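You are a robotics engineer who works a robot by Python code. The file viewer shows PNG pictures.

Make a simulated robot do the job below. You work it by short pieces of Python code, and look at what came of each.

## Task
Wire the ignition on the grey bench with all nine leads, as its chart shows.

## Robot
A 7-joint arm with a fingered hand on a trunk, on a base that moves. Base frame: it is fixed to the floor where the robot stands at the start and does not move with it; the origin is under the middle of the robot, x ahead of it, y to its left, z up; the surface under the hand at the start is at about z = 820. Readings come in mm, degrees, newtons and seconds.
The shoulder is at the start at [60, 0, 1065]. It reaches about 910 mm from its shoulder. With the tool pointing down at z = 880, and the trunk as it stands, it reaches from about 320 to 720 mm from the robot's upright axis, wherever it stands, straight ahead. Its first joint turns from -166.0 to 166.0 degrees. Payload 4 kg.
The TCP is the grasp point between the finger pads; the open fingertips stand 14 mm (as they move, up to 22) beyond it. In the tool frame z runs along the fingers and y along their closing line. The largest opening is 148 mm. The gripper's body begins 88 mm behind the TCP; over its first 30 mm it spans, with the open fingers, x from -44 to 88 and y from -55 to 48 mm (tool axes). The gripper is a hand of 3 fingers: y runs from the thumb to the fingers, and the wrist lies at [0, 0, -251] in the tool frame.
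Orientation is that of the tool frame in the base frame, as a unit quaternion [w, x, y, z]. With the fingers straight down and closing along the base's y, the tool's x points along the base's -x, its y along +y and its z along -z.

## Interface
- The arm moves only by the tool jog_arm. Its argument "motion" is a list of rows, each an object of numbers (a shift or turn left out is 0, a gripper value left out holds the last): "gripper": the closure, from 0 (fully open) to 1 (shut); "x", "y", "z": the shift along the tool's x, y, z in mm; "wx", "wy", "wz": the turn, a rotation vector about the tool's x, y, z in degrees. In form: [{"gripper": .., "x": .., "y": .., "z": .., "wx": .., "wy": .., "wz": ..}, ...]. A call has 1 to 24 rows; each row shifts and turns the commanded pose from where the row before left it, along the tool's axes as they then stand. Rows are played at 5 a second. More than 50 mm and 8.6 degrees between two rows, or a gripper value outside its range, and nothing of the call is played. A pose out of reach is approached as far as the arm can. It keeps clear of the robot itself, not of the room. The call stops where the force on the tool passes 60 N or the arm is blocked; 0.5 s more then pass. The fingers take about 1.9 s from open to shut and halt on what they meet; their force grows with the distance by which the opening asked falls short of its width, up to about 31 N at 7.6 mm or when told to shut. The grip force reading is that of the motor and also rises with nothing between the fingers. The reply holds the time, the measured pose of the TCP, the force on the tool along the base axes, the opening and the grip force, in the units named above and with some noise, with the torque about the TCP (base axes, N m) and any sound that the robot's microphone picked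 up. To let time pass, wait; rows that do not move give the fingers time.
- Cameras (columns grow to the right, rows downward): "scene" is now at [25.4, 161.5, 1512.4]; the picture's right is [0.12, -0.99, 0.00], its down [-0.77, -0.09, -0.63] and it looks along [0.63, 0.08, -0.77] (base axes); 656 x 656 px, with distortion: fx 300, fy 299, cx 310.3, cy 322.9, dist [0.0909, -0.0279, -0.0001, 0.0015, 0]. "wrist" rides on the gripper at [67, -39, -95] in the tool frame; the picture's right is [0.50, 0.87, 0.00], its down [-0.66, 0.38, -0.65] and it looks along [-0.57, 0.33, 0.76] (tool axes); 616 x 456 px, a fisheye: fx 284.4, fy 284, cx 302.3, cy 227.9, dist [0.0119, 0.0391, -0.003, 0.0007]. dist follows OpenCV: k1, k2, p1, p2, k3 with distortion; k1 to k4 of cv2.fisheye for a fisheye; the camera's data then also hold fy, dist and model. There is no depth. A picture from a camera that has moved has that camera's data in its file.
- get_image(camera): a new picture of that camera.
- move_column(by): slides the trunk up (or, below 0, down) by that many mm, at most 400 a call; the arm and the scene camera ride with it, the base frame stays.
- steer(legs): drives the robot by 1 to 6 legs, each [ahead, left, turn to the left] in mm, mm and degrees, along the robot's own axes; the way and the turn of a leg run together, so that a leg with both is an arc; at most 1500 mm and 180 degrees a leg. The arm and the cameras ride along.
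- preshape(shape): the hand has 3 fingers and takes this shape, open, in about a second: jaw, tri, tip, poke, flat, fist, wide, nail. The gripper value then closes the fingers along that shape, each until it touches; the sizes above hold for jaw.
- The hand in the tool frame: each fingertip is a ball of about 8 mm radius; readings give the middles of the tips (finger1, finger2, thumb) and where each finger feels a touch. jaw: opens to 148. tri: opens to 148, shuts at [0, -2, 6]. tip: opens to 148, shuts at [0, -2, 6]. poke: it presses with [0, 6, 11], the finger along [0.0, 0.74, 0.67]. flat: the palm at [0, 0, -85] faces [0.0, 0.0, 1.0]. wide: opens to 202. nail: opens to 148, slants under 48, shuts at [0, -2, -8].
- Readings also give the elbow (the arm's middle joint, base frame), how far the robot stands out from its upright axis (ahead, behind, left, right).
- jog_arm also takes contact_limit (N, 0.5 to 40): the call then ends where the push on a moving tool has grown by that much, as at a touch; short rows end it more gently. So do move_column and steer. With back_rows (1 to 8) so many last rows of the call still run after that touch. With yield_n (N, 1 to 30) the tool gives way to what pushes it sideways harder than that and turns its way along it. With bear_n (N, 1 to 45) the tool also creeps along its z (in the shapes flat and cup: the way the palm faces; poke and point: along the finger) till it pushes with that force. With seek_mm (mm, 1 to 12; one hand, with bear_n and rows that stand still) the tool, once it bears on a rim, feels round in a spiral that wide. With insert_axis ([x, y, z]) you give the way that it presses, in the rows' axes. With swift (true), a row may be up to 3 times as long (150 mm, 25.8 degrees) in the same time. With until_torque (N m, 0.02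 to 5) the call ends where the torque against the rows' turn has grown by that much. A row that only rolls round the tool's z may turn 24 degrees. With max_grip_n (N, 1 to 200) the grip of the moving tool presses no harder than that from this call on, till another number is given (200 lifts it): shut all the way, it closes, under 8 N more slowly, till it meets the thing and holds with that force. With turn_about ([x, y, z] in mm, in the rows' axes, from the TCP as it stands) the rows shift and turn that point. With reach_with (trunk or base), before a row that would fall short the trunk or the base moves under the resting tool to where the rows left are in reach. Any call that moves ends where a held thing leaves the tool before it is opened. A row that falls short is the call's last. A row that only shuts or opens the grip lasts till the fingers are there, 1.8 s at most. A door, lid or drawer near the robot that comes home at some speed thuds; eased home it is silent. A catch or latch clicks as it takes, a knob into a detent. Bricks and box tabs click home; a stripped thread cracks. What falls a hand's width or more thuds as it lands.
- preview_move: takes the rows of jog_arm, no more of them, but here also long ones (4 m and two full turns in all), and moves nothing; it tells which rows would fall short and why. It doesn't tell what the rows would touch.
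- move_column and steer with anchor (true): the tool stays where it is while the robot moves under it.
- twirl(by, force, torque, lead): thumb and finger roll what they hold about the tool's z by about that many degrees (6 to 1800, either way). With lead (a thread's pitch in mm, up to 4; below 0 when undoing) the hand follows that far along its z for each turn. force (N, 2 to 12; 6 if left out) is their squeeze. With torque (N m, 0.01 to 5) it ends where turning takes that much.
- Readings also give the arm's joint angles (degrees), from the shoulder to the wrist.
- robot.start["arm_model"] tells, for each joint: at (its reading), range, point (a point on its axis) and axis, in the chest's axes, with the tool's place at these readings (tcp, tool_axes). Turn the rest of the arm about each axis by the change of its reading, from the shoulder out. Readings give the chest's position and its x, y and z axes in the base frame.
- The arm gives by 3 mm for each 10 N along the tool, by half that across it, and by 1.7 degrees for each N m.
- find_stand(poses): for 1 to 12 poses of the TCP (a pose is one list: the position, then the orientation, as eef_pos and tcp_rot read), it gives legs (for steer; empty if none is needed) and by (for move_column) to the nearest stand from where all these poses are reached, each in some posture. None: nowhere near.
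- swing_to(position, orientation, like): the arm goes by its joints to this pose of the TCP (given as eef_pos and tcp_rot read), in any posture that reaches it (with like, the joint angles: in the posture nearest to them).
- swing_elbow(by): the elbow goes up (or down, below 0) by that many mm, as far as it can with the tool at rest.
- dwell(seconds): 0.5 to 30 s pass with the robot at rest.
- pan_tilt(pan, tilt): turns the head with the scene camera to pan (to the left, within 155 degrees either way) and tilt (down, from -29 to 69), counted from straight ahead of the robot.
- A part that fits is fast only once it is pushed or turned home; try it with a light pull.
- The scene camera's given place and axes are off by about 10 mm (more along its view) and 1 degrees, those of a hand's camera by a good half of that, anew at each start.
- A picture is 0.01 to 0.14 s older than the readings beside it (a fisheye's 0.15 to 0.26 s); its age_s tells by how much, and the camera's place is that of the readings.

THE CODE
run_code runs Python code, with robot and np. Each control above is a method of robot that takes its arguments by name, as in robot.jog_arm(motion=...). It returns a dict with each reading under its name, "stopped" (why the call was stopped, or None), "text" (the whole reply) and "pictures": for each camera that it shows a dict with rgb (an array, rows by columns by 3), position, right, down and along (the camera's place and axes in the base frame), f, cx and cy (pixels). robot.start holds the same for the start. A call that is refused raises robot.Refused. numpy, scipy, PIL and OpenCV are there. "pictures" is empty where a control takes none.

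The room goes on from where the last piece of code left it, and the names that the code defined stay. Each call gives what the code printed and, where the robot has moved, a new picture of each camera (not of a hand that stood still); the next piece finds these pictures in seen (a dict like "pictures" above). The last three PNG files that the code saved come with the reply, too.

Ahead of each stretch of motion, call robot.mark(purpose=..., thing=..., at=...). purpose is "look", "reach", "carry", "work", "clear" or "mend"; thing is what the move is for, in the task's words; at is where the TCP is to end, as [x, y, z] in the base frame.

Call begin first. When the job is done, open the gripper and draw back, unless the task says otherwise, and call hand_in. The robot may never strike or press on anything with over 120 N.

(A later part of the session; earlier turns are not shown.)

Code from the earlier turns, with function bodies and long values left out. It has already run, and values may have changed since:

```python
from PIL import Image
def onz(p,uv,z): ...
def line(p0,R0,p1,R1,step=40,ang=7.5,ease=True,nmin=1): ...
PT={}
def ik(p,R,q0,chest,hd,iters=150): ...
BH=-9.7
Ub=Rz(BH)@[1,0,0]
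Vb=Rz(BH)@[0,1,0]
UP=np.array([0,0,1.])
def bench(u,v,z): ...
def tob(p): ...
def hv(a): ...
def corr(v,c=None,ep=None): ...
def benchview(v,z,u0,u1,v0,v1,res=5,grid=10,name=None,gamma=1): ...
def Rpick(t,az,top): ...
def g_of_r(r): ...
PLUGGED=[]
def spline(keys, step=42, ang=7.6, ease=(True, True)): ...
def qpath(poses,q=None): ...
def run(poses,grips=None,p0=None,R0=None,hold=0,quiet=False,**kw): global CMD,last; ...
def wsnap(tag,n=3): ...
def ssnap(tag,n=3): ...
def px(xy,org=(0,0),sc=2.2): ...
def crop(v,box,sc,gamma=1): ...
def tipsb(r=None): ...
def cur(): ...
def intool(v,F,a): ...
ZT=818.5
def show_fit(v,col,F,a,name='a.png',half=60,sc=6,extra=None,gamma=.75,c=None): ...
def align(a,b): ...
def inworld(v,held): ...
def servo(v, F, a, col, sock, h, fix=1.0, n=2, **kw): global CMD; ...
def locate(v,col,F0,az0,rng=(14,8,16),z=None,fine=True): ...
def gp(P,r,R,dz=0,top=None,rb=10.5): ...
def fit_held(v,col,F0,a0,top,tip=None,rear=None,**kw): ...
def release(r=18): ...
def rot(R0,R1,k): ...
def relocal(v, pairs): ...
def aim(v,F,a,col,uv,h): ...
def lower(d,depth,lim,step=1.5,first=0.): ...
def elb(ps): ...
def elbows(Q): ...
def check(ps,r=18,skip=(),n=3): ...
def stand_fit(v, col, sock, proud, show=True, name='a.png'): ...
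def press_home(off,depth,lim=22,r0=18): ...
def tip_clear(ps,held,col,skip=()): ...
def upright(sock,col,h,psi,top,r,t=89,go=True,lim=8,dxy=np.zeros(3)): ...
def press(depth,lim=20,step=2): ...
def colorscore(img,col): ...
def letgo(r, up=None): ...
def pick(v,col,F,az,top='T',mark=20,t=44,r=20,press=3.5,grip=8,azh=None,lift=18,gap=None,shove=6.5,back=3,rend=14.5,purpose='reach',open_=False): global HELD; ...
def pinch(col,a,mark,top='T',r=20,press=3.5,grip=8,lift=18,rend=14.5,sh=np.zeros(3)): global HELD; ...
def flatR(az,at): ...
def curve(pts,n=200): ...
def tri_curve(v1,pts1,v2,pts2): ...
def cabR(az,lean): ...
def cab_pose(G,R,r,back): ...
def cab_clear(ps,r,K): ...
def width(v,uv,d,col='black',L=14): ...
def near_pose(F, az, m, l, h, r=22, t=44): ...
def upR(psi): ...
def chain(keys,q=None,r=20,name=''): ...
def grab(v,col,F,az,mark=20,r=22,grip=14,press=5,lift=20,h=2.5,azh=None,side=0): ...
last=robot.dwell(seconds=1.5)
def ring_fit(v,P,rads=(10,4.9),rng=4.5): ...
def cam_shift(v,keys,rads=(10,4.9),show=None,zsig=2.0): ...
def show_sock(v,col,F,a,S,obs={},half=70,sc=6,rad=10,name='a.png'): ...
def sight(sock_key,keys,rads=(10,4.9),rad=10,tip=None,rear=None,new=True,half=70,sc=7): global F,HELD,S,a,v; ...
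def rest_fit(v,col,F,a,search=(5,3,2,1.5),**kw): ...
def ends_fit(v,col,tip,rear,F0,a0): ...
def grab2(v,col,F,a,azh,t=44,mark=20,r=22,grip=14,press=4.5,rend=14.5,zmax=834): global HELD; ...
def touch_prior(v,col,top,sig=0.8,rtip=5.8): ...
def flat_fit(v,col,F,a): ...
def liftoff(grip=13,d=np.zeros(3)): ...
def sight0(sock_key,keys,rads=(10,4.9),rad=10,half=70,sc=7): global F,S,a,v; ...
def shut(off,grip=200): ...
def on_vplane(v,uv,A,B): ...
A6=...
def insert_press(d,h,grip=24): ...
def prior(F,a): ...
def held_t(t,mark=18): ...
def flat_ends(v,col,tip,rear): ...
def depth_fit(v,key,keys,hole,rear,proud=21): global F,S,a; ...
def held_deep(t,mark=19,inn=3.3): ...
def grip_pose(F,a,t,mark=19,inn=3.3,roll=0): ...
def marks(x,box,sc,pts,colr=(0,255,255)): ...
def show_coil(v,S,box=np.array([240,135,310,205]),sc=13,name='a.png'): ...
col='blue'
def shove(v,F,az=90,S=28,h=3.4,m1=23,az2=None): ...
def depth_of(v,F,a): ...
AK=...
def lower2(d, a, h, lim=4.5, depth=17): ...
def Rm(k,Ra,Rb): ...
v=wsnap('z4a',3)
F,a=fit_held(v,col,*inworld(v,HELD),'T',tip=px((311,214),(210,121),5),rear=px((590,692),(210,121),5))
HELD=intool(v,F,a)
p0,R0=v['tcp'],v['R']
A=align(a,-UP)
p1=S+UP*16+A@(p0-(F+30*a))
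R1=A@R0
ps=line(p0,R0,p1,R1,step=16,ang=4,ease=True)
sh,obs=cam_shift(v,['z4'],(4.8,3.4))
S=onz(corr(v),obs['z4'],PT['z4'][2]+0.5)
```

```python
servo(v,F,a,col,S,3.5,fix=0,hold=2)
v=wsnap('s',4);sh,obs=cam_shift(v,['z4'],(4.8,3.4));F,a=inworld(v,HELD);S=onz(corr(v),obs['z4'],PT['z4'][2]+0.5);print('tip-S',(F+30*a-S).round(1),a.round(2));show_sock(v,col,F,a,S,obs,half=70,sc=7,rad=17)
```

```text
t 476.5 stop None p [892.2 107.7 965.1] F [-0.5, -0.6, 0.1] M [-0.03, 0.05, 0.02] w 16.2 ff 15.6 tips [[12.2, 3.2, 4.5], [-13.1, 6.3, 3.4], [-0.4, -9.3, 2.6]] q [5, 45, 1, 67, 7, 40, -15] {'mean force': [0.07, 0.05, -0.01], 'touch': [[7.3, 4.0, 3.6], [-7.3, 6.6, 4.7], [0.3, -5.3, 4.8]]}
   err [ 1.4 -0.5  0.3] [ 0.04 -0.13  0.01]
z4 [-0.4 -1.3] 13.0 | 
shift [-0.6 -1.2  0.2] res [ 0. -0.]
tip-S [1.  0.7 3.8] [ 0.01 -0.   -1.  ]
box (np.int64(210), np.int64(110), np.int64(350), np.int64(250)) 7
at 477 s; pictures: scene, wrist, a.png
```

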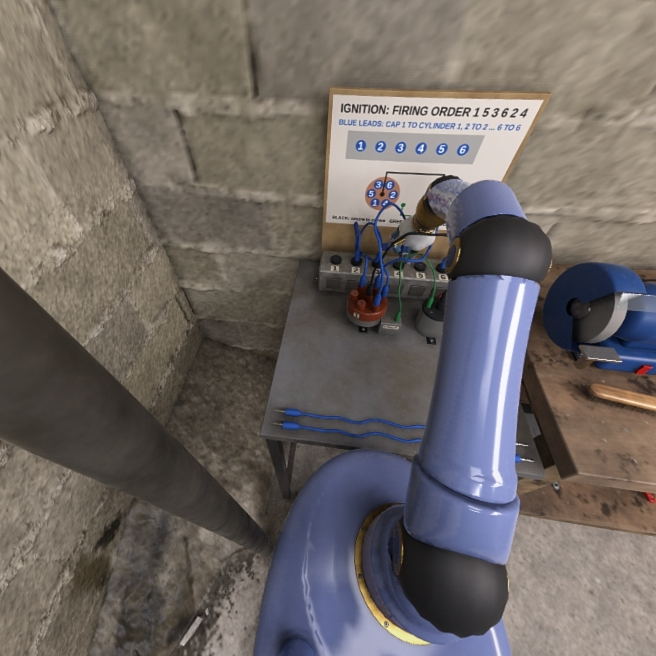

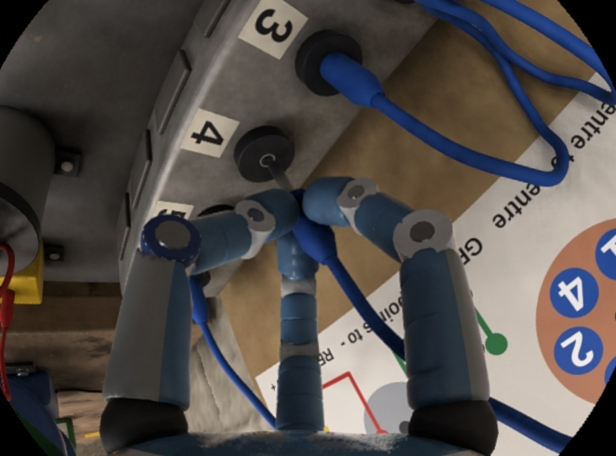

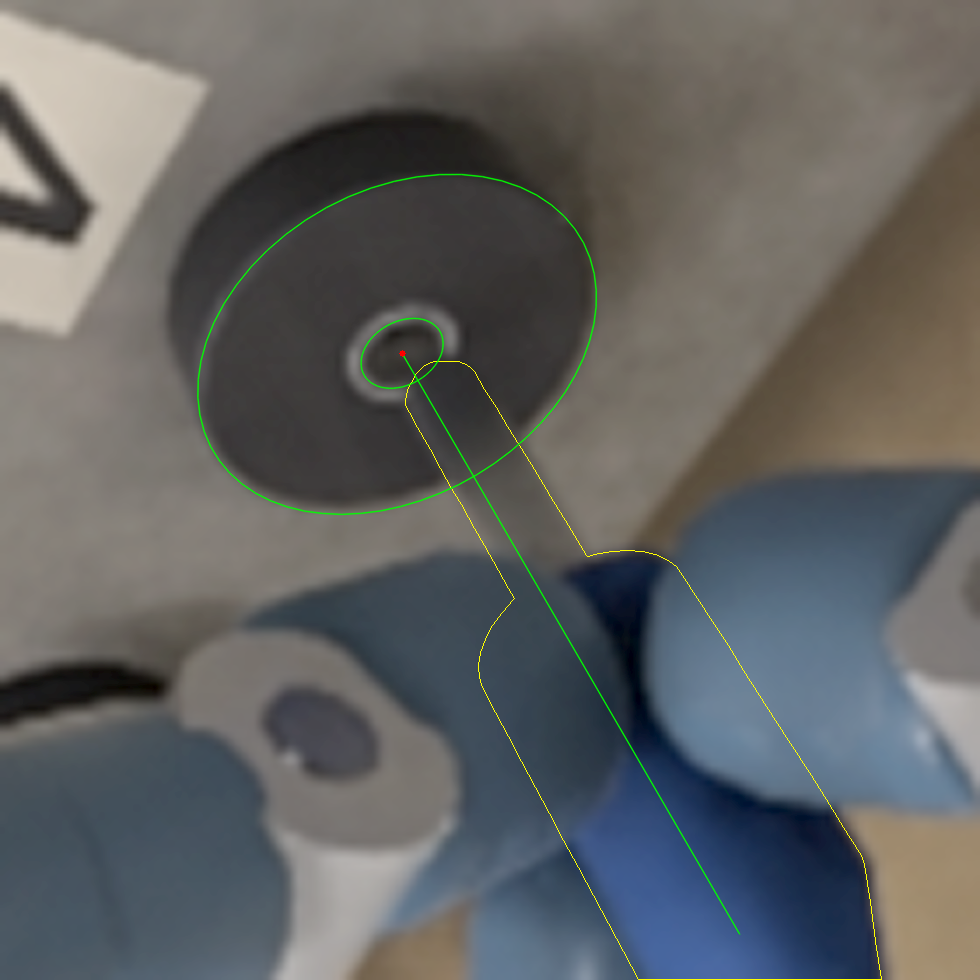

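```python
robot.mark(purpose='work',thing='blue lead 4: press the plug into cylinder 4',at=list(cur()[0]-[0,0,34]))
r_=insert_press(np.array([-1.0,-0.7,0]),3.8)
print(r_,last['force'],last.get('touch'),tipsb())
v=wsnap('z4p',3);Image.fromarray(crop(v,(200,110,400,310),5,.5)).save('a.png')
```

```text
t 479.3 stop stopped in row 11: the force on the tool changed by as much as was asked; the commanded pose now lies on the row's line, as far along as the tool got p [889.7 106.2 952. ] F [0.0, 1.4, 0.0] M [0.04, 0.03, 0.0] w 17.0 ff 14.7 tips [[12.2, 3.2, 4.5], [-12.0, 6.1, 4.4], [0.5, -9.3, 2.2]] q [6, 46, 2, 69, 8, 38, -15] {'touch': [[7.3, 4.7, 4.4], [-7.0, 5.0, 4.3], [0.5, -4.4, 5.0]], 'stopped in row 11': "the force on the tool changed by as much as was asked; the commanded pose now lies on the row's line, as far along as the tool got"}
   err [-0.6 -1.7  6.3] [-0.04  0.03 -0.04]
moved [ -2.   -1.  -14.1]
in by 10.3
t 482.0 stop None p [888.5 107.4 930. ] F [-5.8, 1.6, 15.9] M [-0.02, 0.0, 0.02] w 15.8 ff 23.8 tips [[12.2, 3.2, 4.5], [-11.8, 6.2, 4.1], [0.3, -6.1, 0.8]] q [6, 47, 2, 70, 8, 34, -16] {'touch': [[8.0, 3.8, 4.8], [-6.9, 5.8, 3.9], [0.9, -2.3, 4.5]], 'heard': 'snap'}
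   err [-1.   0.2  8.8] [-0.08 -0.37  0.03]
HEARD snap moved [ -0.9  -0.3 -20.7]
snap [-5.8, 1.6, 15.9] [[8.0, 3.8, 4.8], [-6.9, 5.8, 3.9], [0.9, -2.3, 4.5]] [array([507. ,  -6. , 927.8]), array([512. , -29.6, 929.2]), array([498.4, -18.9, 926.4])]
at 482 s; pictures: scene, wrist, a.png
```

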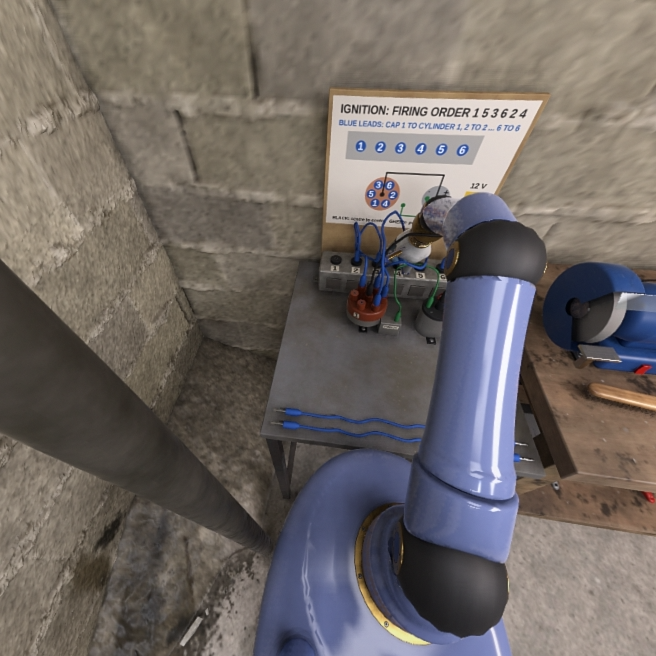

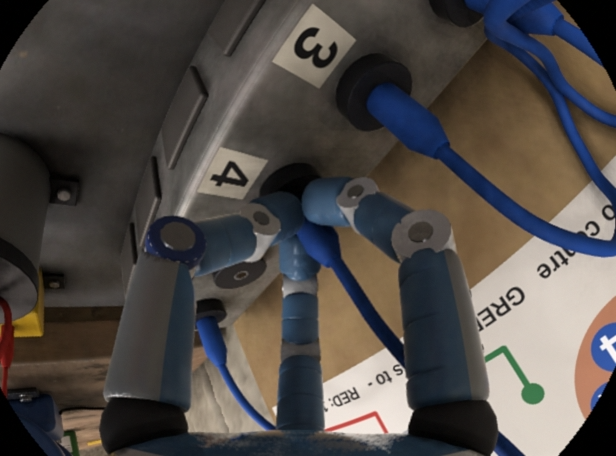

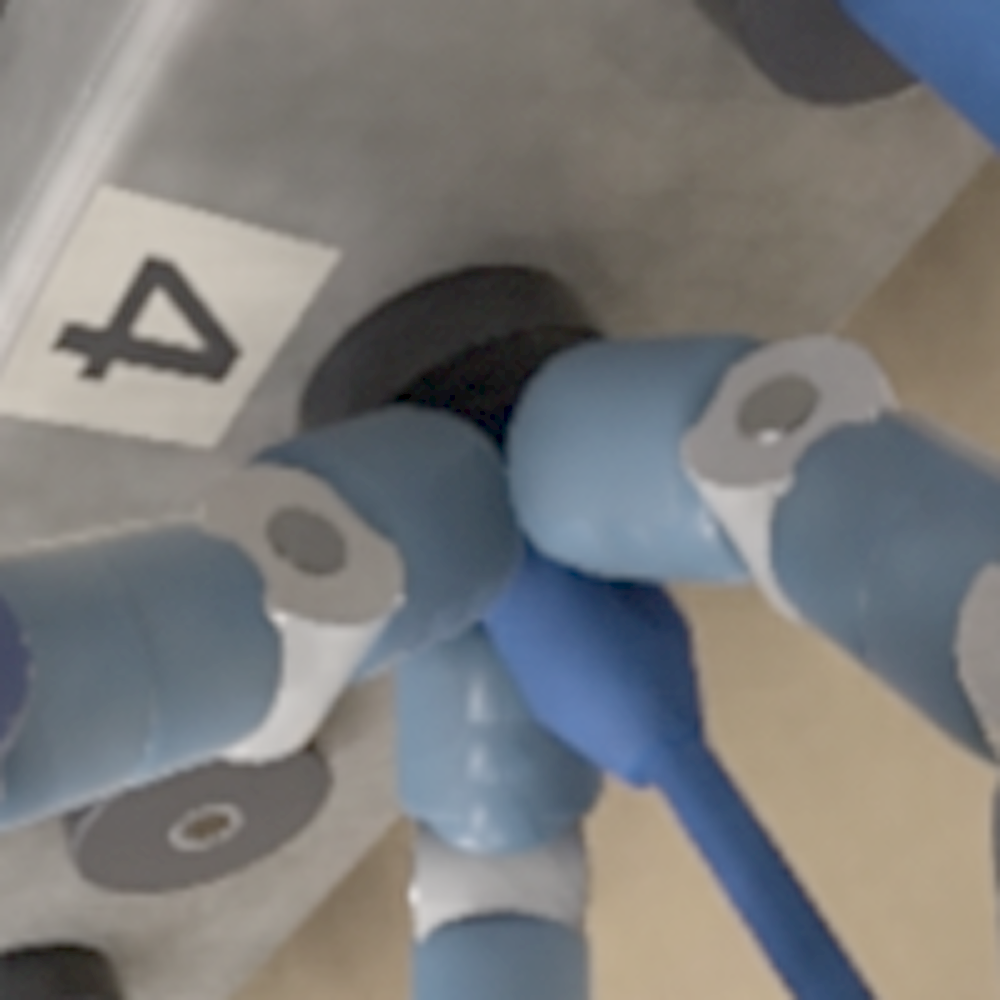

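```python
PLUGGED.append('z4')
p0,R0=cur()
robot.mark(purpose='clear',thing='blue lead 4',at=list(p0+[0,0,200]-50*Ub))
p1,R1=letgo(23)
p1=cur()[0]
ps=[(p1+[0,0,z]-d*Ub-e*Vb,R1) for z,d,e in ((10,0,0),(24,0,0),(44,3,0),(70,12,3),(102,22,6),(138,30,8),(172,38,8),(195,46,6))]
check(ps,23,skip=('z4','plz4','well4'))
run(ps,None,p1,R1,hold=1)
v=wsnap('z4c',2);s=ssnap('z4c',2)
Image.fromarray(crop(s,(300,150,500,350),5,0.8)).save('a.png')
```

```text
n 8 q end [  6.  32.   1.  62.   7.  58. -14.   0.] qmin [  5.  32.   1.  62.   7.  37. -16.] qmax [  6.  47.   2.  69.   8.  58. -14.   0.] pole min 368.0 end 368.0 elbow [ 411.  199. 1332.]
[('block', (15.6, 0, 0)), ('plz3', (21.8, 0, 9)), ('well3', (32.3, 0, 8))]
t 485.6 stop None p [ 846.6  108.4 1120.8] F [0.3, -0.6, 0.8] M [-0.04, 0.0, -0.05] w 28.8 ff 0.1 tips [[19.9, 11.3, 6.3], [-19.7, 11.7, 5.4], [0.5, -24.9, 5.5]] q [6, 32, 1, 63, 7, 58, -13] {}
   err [ 1.2 -0.8 -7.1] [ 0.09  0.38 -0.06]
at 486 s; pictures: scene, wrist, a.png
```

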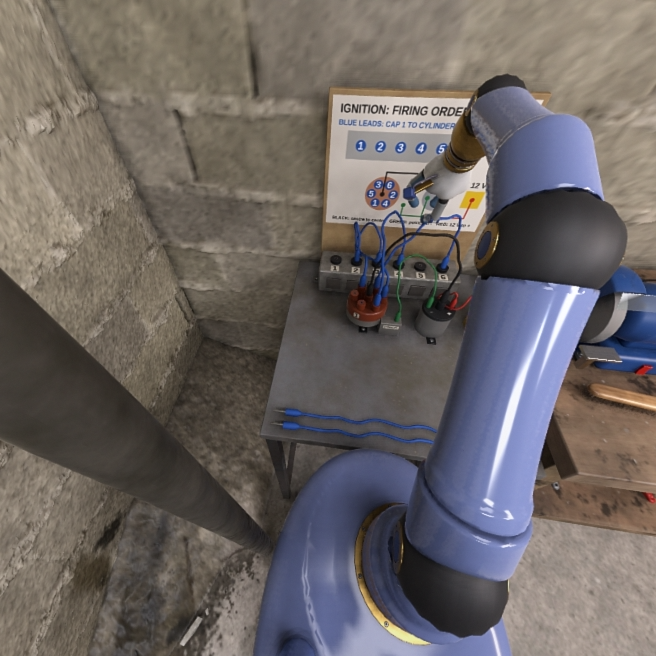

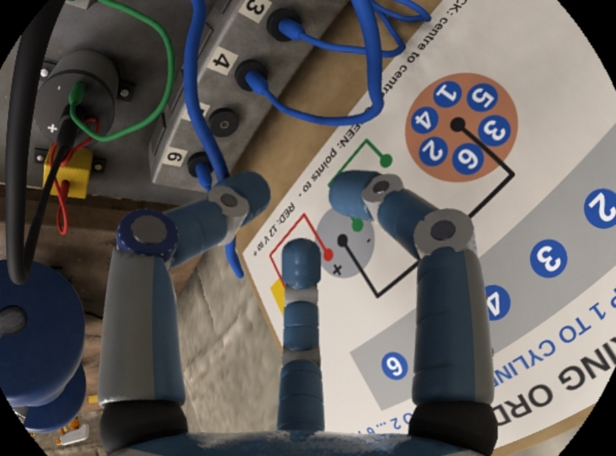

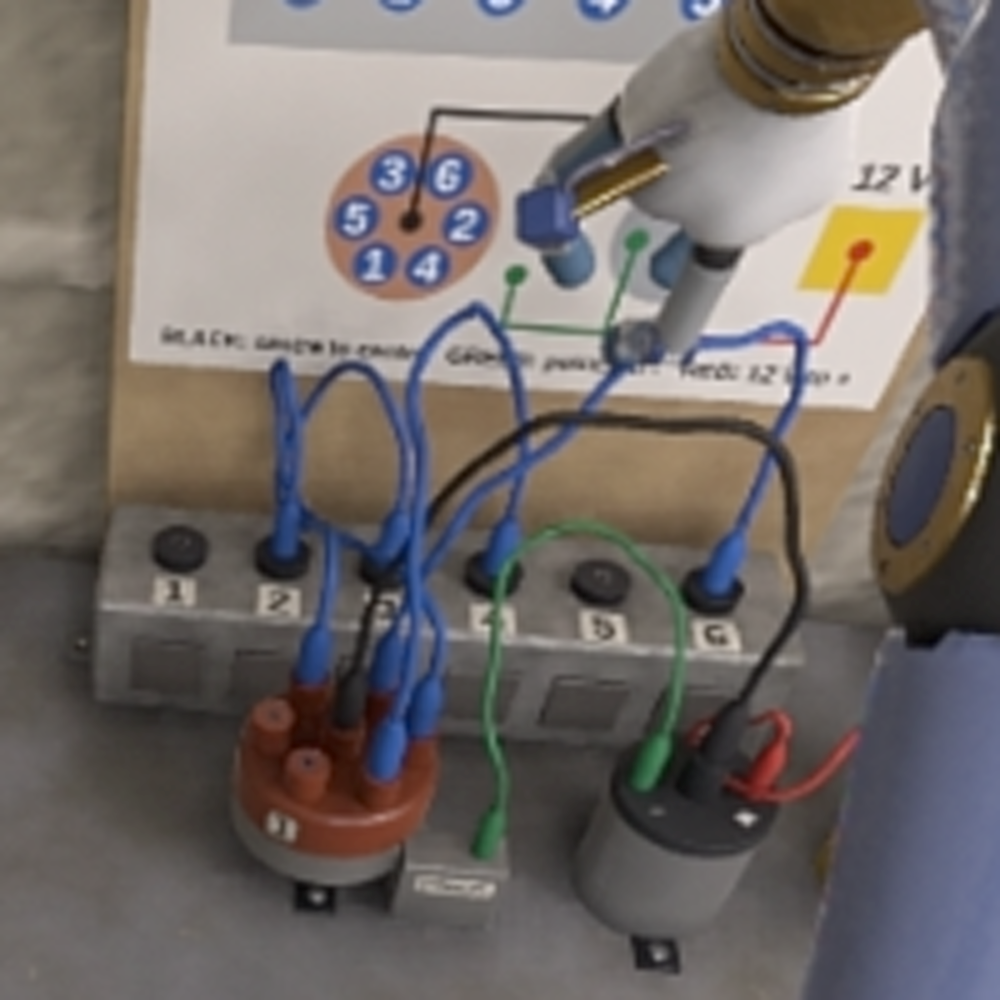

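```python
benchview(s,ZT+8,-10,130,130,310,res=5,grid=10,name='a.png',gamma=.8)
F5,a5,az5=locate(s,'blue',bench(50,245,ZT+8),90,rng=(10,6,8))
F1_,a1_,az1_=locate(s,'blue',bench(20,245,ZT+8),90,rng=(10,6,8))
def shove_ps(F,az=90,S=28,h=3.4,m1=23,az2=None,t=44):
    az2=az if az2 is None else az2
    def N(m,l,hh,k=0):
        a=hv(BH+90);n=Ub;azh=az+(az2-az)*k;R=Rpick(t,BH+azh,'T');nh=hv(BH+azh-90)
        return gp(F-m*a-l*n+0.866*22*nh,22,R,hh,'T'),R
    return [N(38,15,16),N(37,15,10),N(36,15,h+1),N(35.5,12,h),N(34.5,3,h,.3),N(33.5,13.5-S+2,h,.7),N(33,13.5-S,h,1),N(32,17-S,h+.5,1),N(27,18-S,h+.5,1),N(m1,18-S,h+.5,1)]
for Fx in (F5,F1_):
  for az_ in (90,100,110,120):
    ps=shove_ps(Fx,az=az_,az2=90);Q=qpath([(ps[0][0]+[0,0,100],ps[0][1])]*2+ps)
    print(tob(Fx).round(0),az_,Q[2:,3].round(0),Q[2:,7].round(1),Q[2].round(0))
print(last['chest position'],robot.start['arm_model'])
```

```text
locate blue score 0.9 (49, 0.35) F [ 49.8 245.1 826.5] az 90.1 pitch -0.1
locate blue score 0.92 (53, 0.39) F [ 20.  245.8 826.5] az 89.7 pitch -0.2
[ 50. 245. 827.] 90 [141. 141. 141. 141. 147. 144. 144. 144. 144. 144.] [27.3 26.8 26.2 24.3  0.1  0.   0.   0.   0.1  0. ] [ -8.  28.  -2. 141.  76.  47.  22.  27.]
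[ 50. 245. 827.] 100 [144. 144. 144. 143. 143. 142. 144. 144. 144. 144.] [0.  0.1 0.1 0.  0.  0.  0.  0.  0.1 0. ] [ -3.  26.   4. 144.  76.  44.  15.   0.]
[ 50. 245. 827.] 110 [138. 138. 138. 137. 139. 141. 144. 144. 144. 144.] [0.  0.1 0.1 0.  0.  0.  0.  0.1 0.1 0. ] [ -4.  28.   5. 138.  64.  46.  19.   0.]
[ 50. 245. 827.] 120 [133. 133. 133. 132. 135. 139. 144. 144. 144. 144.] [0.  0.1 0.1 0.  0.  0.1 0.1 0.1 0.1 0. ] [ -6.  30.   5. 133.  54.  50.  22.   0.]
[ 20. 246. 827.] 90 [143. 143. 143. 143. 143. 143. 143. 143. 143. 143.] [38.5 38.  37.4 35.4 29.8 20.2 19.  21.1 21.3 20.9] [-11.  27.  -5. 143.  76.  48.  21.  38.]
[ 20. 246. 827.] 100 [140. 140. 140. 140. 140. 140. 140. 140. 140. 140.] [30.  29.5 28.9 27.  26.9 24.8 29.1 31.2 31.4 31.1] [-10.  28.  -2. 140.  69.  49.  21.  30.]
[ 20. 246. 827.] 110 [144. 144. 144. 143. 145. 146. 146. 146. 146. 146.] [ 0.   0.1  0.1  0.   0.   0.   9.9 12.  12.2 11.8] [ -5.  26.   5. 144.  68.  45.  14.   0.]
[ 20. 246. 827.] 120 [139. 138. 138. 138. 141. 144. 144. 144. 144. 144.] [ 0.   0.1  0.1  0.   0.   0.1 15.5 17.6 17.8 17.4] [ -6.  28.   5. 139.  58.  48.  18.   0.]
[152.9, 263.6, 1063.2] {'at': [-45.03, 9.69, -13.87, 89.45, 2.34, 81.15, -59.01], 'range': [[-164.0, 164.0], [-84.0, 118.0], [-147.0, 147.0], [2.0, 147.0], [-164.0, 164.0], [-115.0, 115.0], [-172.0, 172.0]], 'point': [[60.0, -0.1, -161.7], [60.0, -0.1, 0.2], [72.0, 11.9, 99.7], [130.9, 58.4, 326.0], [222.6, 115.2, 346.2], [408.9, 227.1, 312.4], [408.9, 227.1, 242.4]], 'axis': [[0.0, 0.0001, -1.0], [-0.7074, 0.7068, 0.0001], [0.1189, 0.1189, 0.9858], [-0.5198, 0.8534, -0.0402], [0.8471, 0.5087, -0.1538], [-0.5148, 0.8573, 0.0001], [0.0, 0.0001, -1.0]], 'slides': [False, False, False, False, False, False, False], 'tcp': [408.9, 227.1, 61.7], 'tool_axes': [[-1.0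, 0.0, 0.0], [0.0, 1.0, 0.0001], [0.0, 0.0001, -1.0]]}
at 486 s; pictures: a.png
```

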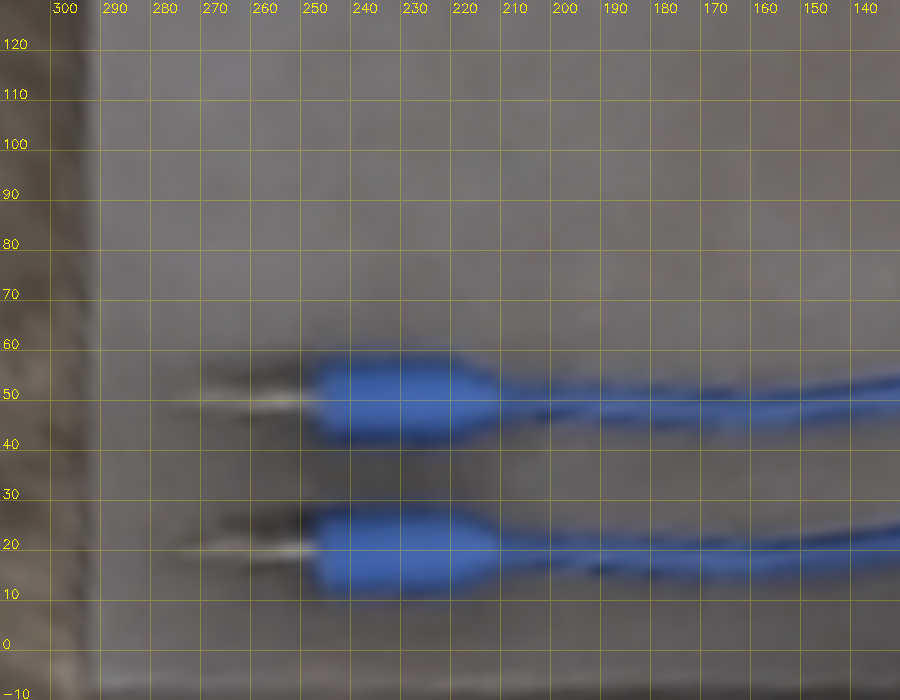

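```python
print(tob(np.array(last['chest position'])), last['robot x, y, heading'], robot.start['chest position'] if 'chest position' in robot.start else None)
def qpath2(poses,dz,q=None):
    q=np.array(last['joint angles']) if q is None else q;out=[]
    for p,R in poses:
        q,e=ik(p,R,q,np.array(last['chest position'])+[0,0,dz],last['robot x, y, heading'][2],40);out.append(np.r_[q,e])
    return np.array(out)
for dz in (0,60,100,140):
    for Fx in (F5,F1_):
        pp=near_pose(Fx,90,23,19,0);Q=qpath2([(pp[0]+[0,0,200]+100*Ub,pp[1]),(pp[0]+[0,0,100]+50*Ub,pp[1]),(pp[0]+20*Ub,pp[1]),pp],dz);print(dz,Q[-1].round(0))
```

```text
[-248.06   11.37 1063.2 ] [156.2, 264.4, -9.8] [0.4, 0.1, 1064.0]
0 [ -6.  29.   4. 146.  90.  42.  10.  12.]
0 [-12.  30.  -1. 145.  85.  45.  14.  32.]
60 [ -2.  43.   8. 146. 109.  41. -15.   0.]
60 [ -5.  44.   5. 146. 105.  43. -12.  17.]
100 [ -0.  52.   9. 143. 114.  41. -24.   0.]
100 [ -3.  54.   7. 144. 114.  44. -25.  11.]
140 [  1.  61.  10. 139. 118.  41. -31.   0.]
140 [ -2.  62.   7. 143. 123.  46. -37.   0.]
at 486 s; pictures: none, as the robot has not moved
```

```python
sp=[px(p,(300,150),5) for p in [(398,720),(410,620),(415,480),(415,390),(440,335),(478,308),(505,345),(520,420),(520,480),(510,525)]]
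A4=tri_curve(v,[(290,112),(330,122),(372,118),(378,95),(368,40),(360,2)],s,sp)
sp=[px(p,(300,150),5) for p in [(425,580),(450,520),(500,470),(560,435),(610,385),(690,343),(740,340),(790,328),(803,380),(770,470),(740,535)]]
A6n=tri_curve(v,[(200,5),(190,60),(195,120),(215,165),(232,255),(240,275)],s,sp)
p0,R0=cur();print(tob(p0))
ph,Rh=shove_ps(F5,az=103,az2=90)[0]
keys=[(p0,R0),(bench(420,-15,1160),R0),(bench(330,30,1165),Rm(.2,R0,Rh)),(bench(190,140,1040),Rm(.62,R0,Rh)),(ph+[0,0,70]+25*Ub,Rm(.95,R0,Rh)),(ph,Rh)]
ps=spline(keys,step=46,ang=8.0);check(ps,22);print(qpath(ps)[:,[3,7]].round(0).T)
print(cab_clear(ps,22,AK));print(cab_clear(ps,22,A4));print(cab_clear(ps,22,A6))
```

```text
[290 112] -> [524.  -18.1 982.8] miss 0.0 j 178
[330 122] -> [ 506.7    5.4 1049.1] miss 0.3 j 150
[372 118] -> [ 497.9   26.7 1082.3] miss 0.1 j 134
[378  95] -> [ 563.4   40.1 1016. ] miss 0.1 j 110
[368  40] -> [ 456.9   54.6 1088.1] miss 0.1 j 114
[360   2] -> [ 429.3   58.4 1106.4] miss 0.0 j 115
[200   5] -> [ 401.7   28.7 1045.1] miss 0.1 j 29
[190  60] -> [ 404.4    8.4 1066.1] miss 0.1 j 48
[195 120] -> [ 413.6  -11.  1080.3] miss 0.5 j 66
[215 165] -> [ 427.1  -23.7 1089.9] miss 0.2 j 79
[232 255] -> [ 463.1  -80.2 1093.9] miss 0.3 j 117
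[240 275] -> [ 495.1 -121.8 1080.5] miss 0.1 j 139
[ 461.32  -25.05 1120.72]
n 17 q end [ -1.  27.   7. 142.  71.  43.  17.   0.] qmin [ -6.   8.  -1.  64.   6.  43. -13.] qmax [  6.  29.   7. 142.  71.  74.  43.   0.] pole min 296.0 end 334.0 elbow [ 395.  229. 1347.]
[('table', (18.5, 16, 8)), ('board', (107.8, 0, 16)), ('plc4', (141.6, 8, 16))]
[[ 64.  70.  73.  76.  79.  83.  88.  94. 101. 107. 113. 120. 126. 132. 138. 141. 142.]
 [  0.   0.   0.   0.   0.   0.   0.   0.   0.   0.   0.   0.   0.   0.   0.   0.   0.]]
[28.0, 32.0, 38.0, 49.0, 68.0, 86.0, 104.0, 120.0, 129.0, 138.0, 153.0, 176.0, 195.0, 203.0, 210.0, 218.0, 222.0]
[65.0, 67.0, 70.0, 84.0, 104.0, 121.0, 139.0, 148.0, 162.0, 184.0, 205.0, 227.0, 238.0, 251.0, 266.0, 285.0, 295.0]
[4.0, 40.0, 57.0, 83.0, 109.0, 128.0, 143.0, 158.0, 165.0, 176.0, 193.0, 217.0, 234.0, 241.0, 246.0, 253.0, 257.0]
at 486 s; pictures: none, as the robot has not moved
```

```python
A4=np.array([bench(327,52,960),bench(335,52,1020),bench(370,55,1085),bench(430,55,1105),bench(498,27,1082),bench(510,0,1040),bench(514,-17,960)])
robot.mark(purpose='reach',thing='blue lead 5, left plug',at=list(ph))
run(ps,[g_of_r(23)]*3+[g_of_r(22)]*(len(ps)-3),p0,R0,hold=2)
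v=wsnap('l5',3);F,a,az=locate(v,col,F5,90,rng=(8,6,8));F,a,az=flat_fit(v,col,F,a);show_fit(v,col,F,a,half=90,sc=5);print(tipsb())
```

```text
t 489.5 stop None p [477.2 413.7 860.3] F [0.3, -0.5, 0.3] M [-0.01, 0.0, -0.01] w 27.0 ff 0.1 tips [[19.1, 10.3, 5.8], [-18.9, 10.7, 6.2], [0.3, -21.8, 5.1]] q [0, 26, 7, 143, 71, 44, 17] {'mean force': [-0.05, -0.14, -0.67]}
   err [-6.3 -0.   3.3] [-0.03  0.38  0.34]
locate blue score 0.96 (83, 0.27) F [ 46.3 246.9 826.6] az 89.3 pitch -0.6
(80, 0.28) [ 46.2 247.  826.5] 89.1
box (np.int64(222), np.int64(79), np.int64(402), np.int64(259)) sc 5
[array([ 65.6, 215.1, 848.8]), array([ 28.6, 206.3, 848.5]), array([ 42.3, 232.7, 871.8])]
at 490 s; pictures: scene, wrist, a.png
```

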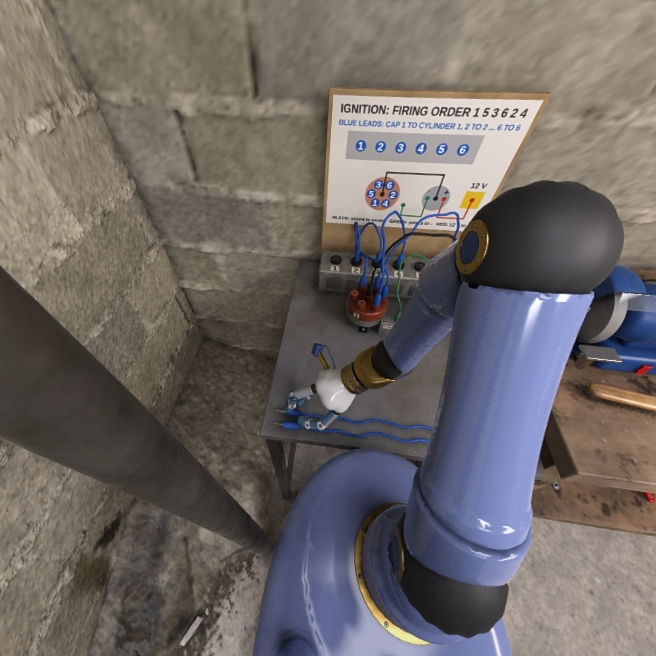

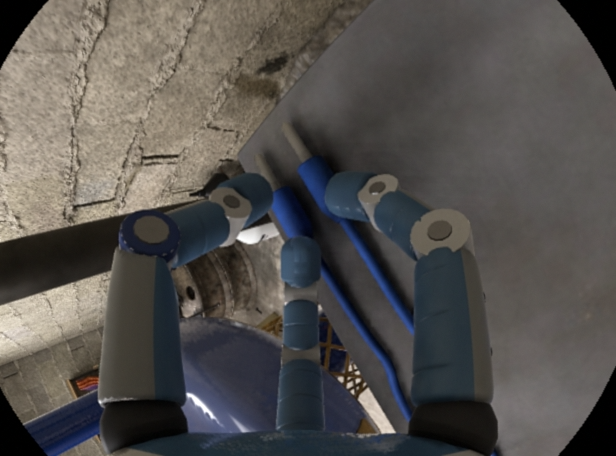

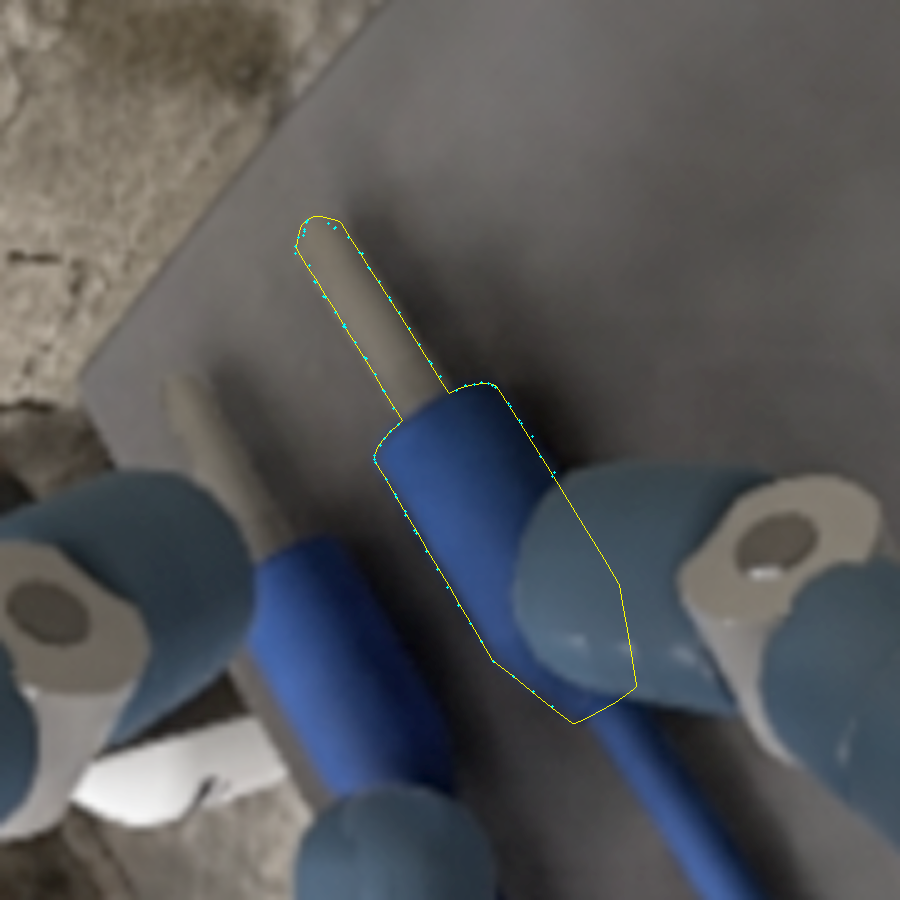

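```python
Fn,an,azn=locate(v,col,F-30*Ub,90,rng=(6,4,4))
robot.mark(purpose='reach',thing='blue lead 5, left plug: ease it away from its neighbour',at=list(F+28*Ub-23*Vb))
v=shove(v,F,az=103,S=30,h=3.6,m1=23,az2=90)
F,a,az=locate(v,col,F+28*Ub+6*Vb,90,rng=(10,8,16));F,a,az=flat_fit(v,col,F,a);show_fit(v,col,F,a,half=90,sc=5)
```

```text
locate blue score 0.78 (70, 0.29) F [ 16.7 246.6 826.7] az 90.3 pitch -1.4
[143. 143. 142. 142. 142. 144. 144. 145. 144.]
[-0.3, 0.0, -0.4] None [array([ 98.7, 225.2, 833.6]), array([ 60.7, 225.1, 833. ]), array([ 79.9, 247.8, 856.4])]
locate blue score 0.92 (71, 0.33) F [ 76.7 247.6 826.7] az 85.4 pitch -0.8
(66, 0.3) [ 76.6 247.6 826.6] 85.0
box (np.int64(211), np.int64(112), np.int64(391), np.int64(292)) sc 5
at 492 s; pictures: scene, wrist, a.png
```

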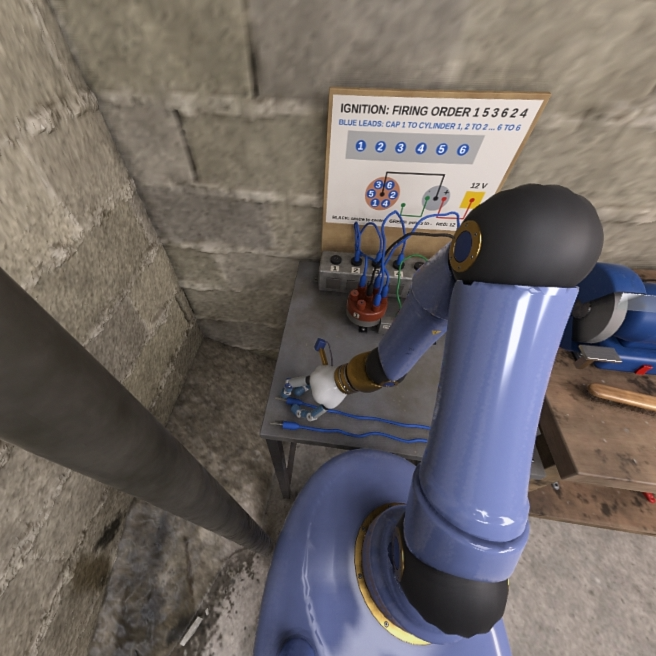

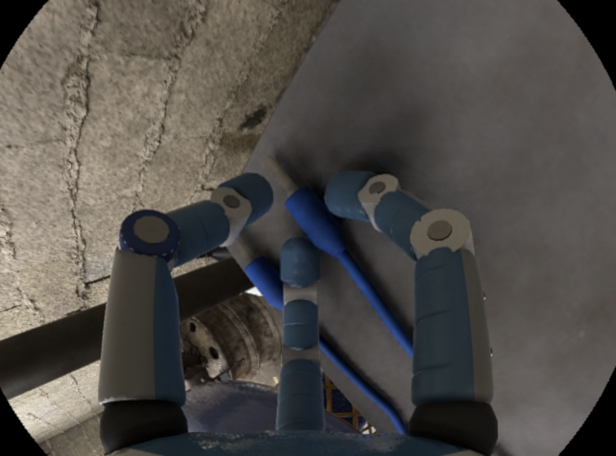

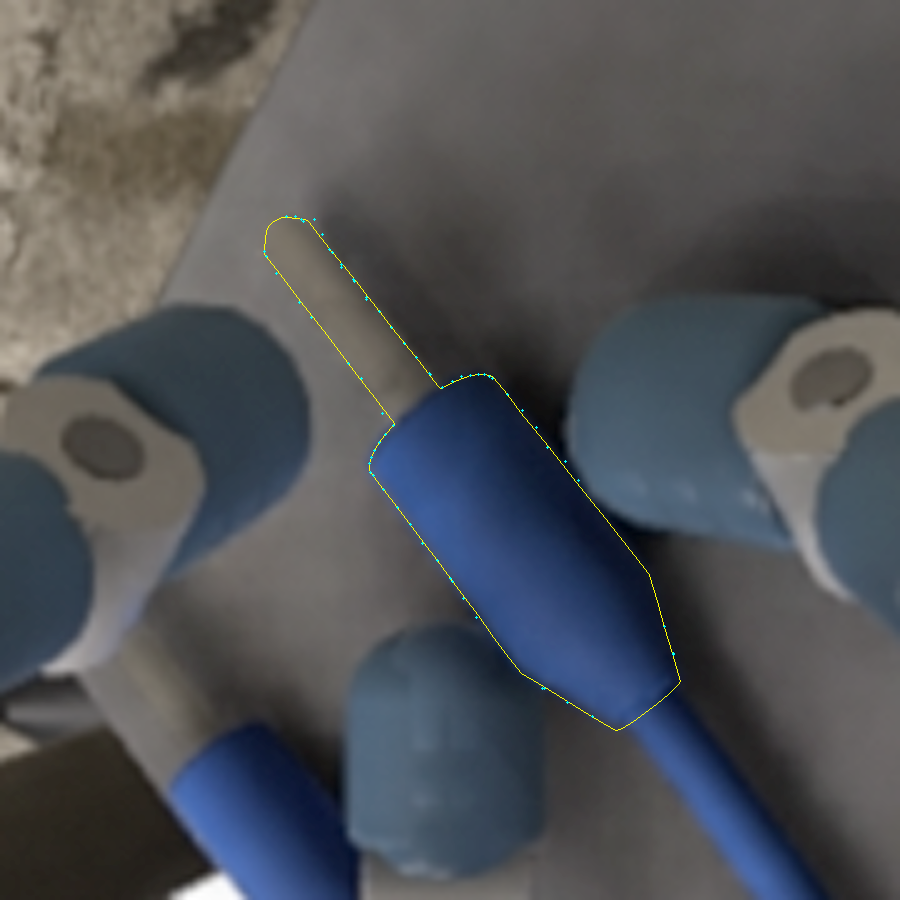

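```python
Fg=F+1.5*Ub
Rg=Rpick(44,BH+89.5,'T');print(qpath([(gp(Fg-22.5*a,22,Rg,0,'T'),Rg)]).round(1))
robot.mark(purpose='reach',thing='blue lead 5, left plug',at=list(F-22.5*a))
w=grab2(v,col,Fg,a,89.5,mark=22.5,grip=13,press=5.5,zmax=831.8)
print(last['joint angles'])
Image.fromarray(crop(w,(220,130,380,290),6,.5)).save('b.png')
```

```text
[[ -0.   29.7  10.  144.7  92.6  38.4   8.3   0.2]]
touch True [0.3, 0.5, 1.7] [[15.2, 13.6, 15.1], [-15.6, 13.7, 15.7], None] [array([ 96.1, 225.3, 829.4]), array([ 58.1, 225. , 831.1]), array([ 77.7, 247.9, 851.9])]
shut [0.0, 0.4, 2.3] 12.5 [[6.8, 3.9, 2.8], [-7.2, 4.7, 1.8], [-0.9, -8.5, 7.8]] [array([ 90.8, 229.7, 829.2]), array([ 65.1, 229.8, 828.9]), array([ 78.5, 239.8, 840.8])]
box (np.int64(211), np.int64(117), np.int64(371), np.int64(277)) sc 5
[-0.1, 31.2, 10.0, 144.3, 94.2, 38.3, 6.3]
at 495 s; pictures: scene, wrist, a.png, b.png
```

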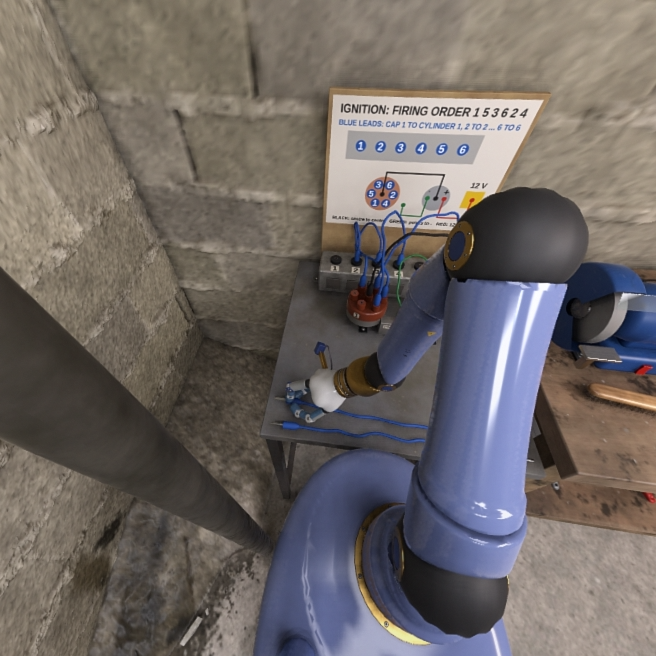

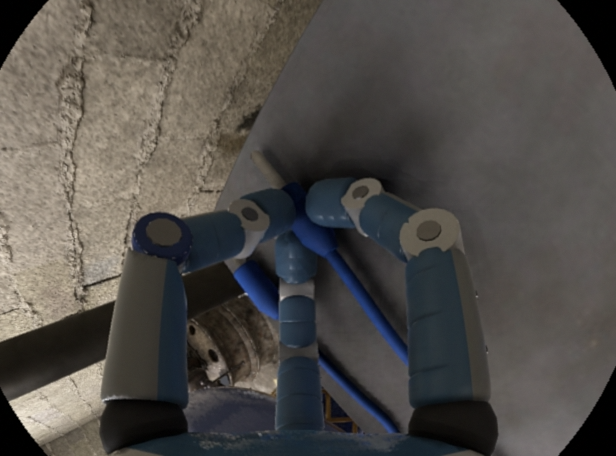

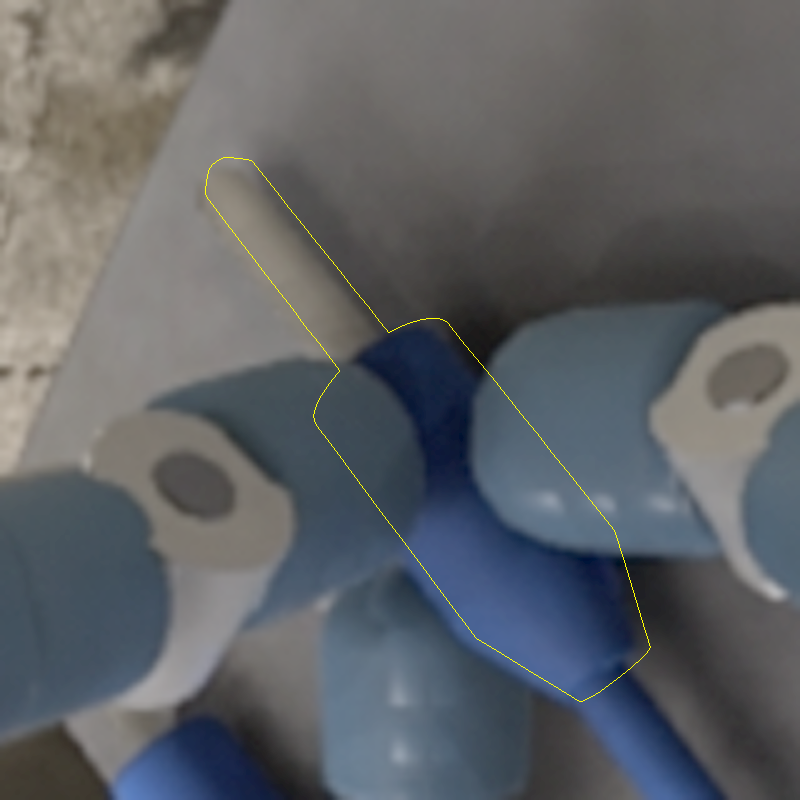

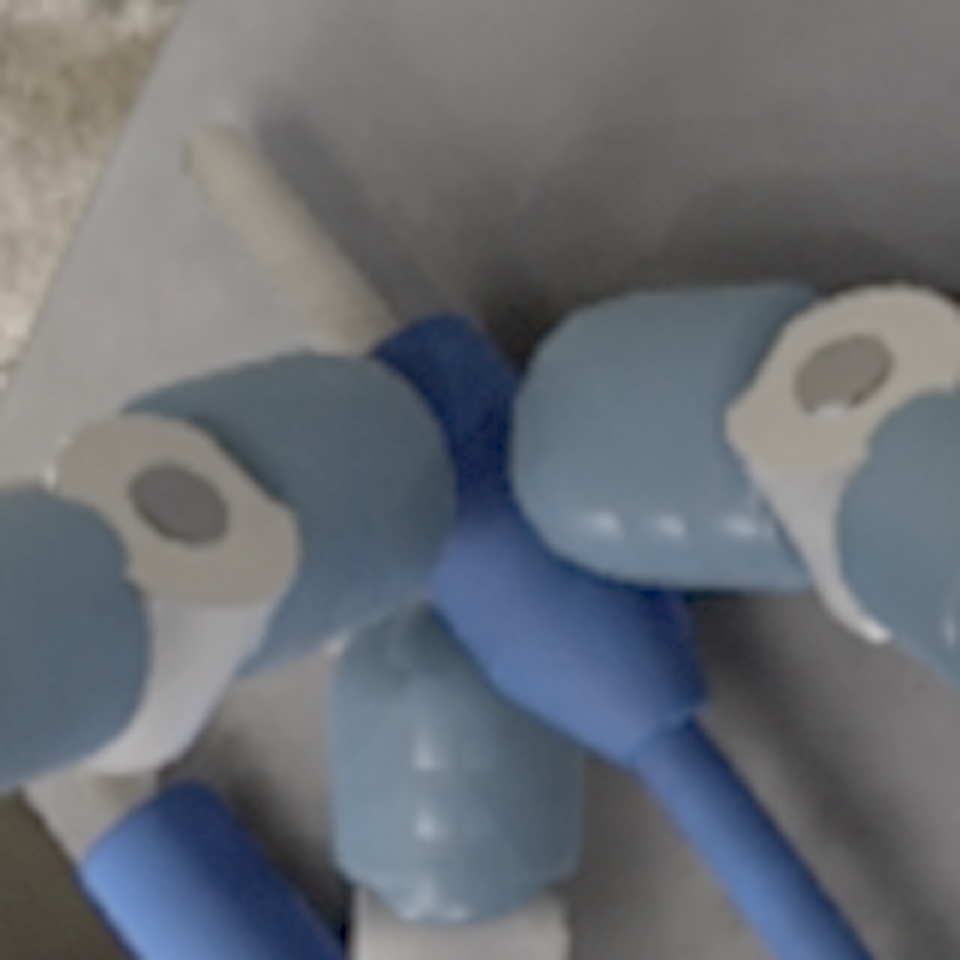

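```python
robot.mark(purpose='carry',thing='blue lead 5 to cap tower 5',at=list(PT['c5']+[0,0,60]))
w=liftoff(13,14*Ub)
v=w;F,a=fit_held(v,col,*inworld(v,HELD),'T',search=(4,3,2,1.5));print(depth_of(v,F,a))
show_fit(v,col,F,a,half=80,sc=6,gamma=.5,c=np.array([300,210]))
Image.fromarray(crop(w,(220,130,380,290),6,.5)).save('b.png')
```

```text
t 496.4 stop None p [524.3 419.5 865.2] F [1.3, 0.0, 0.1] M [0.01, 0.01, -0.05] w 22.4 ff 13.2 tips [[12.8, 4.6, 3.4], [-12.9, 4.9, 3.5], [0.4, -10.6, 2.0]] q [0, 26, 10, 142, 85, 39, 18] {'touch': [[7.1, 3.5, 4.0], [-8.1, 4.5, 2.5], [-0.3, -5.8, 6.3]]}
   err [-0.2 -1.5  0.6] [-0.    0.12  0.01]
box (np.int64(210), np.int64(121), np.int64(370), np.int64(281)) sc 5
(71, 0.44) F_tool [ 0.9 -9.3 18.5] t 46.1 skew -3.9 marks [19.6, 21.5, 11.0] dist [13.3, 12.4, 12.4]
-0.3
box (np.int64(220), np.int64(130), np.int64(380), np.int64(290)) sc 6
at 496 s; pictures: scene, wrist, a.png, b.png
```

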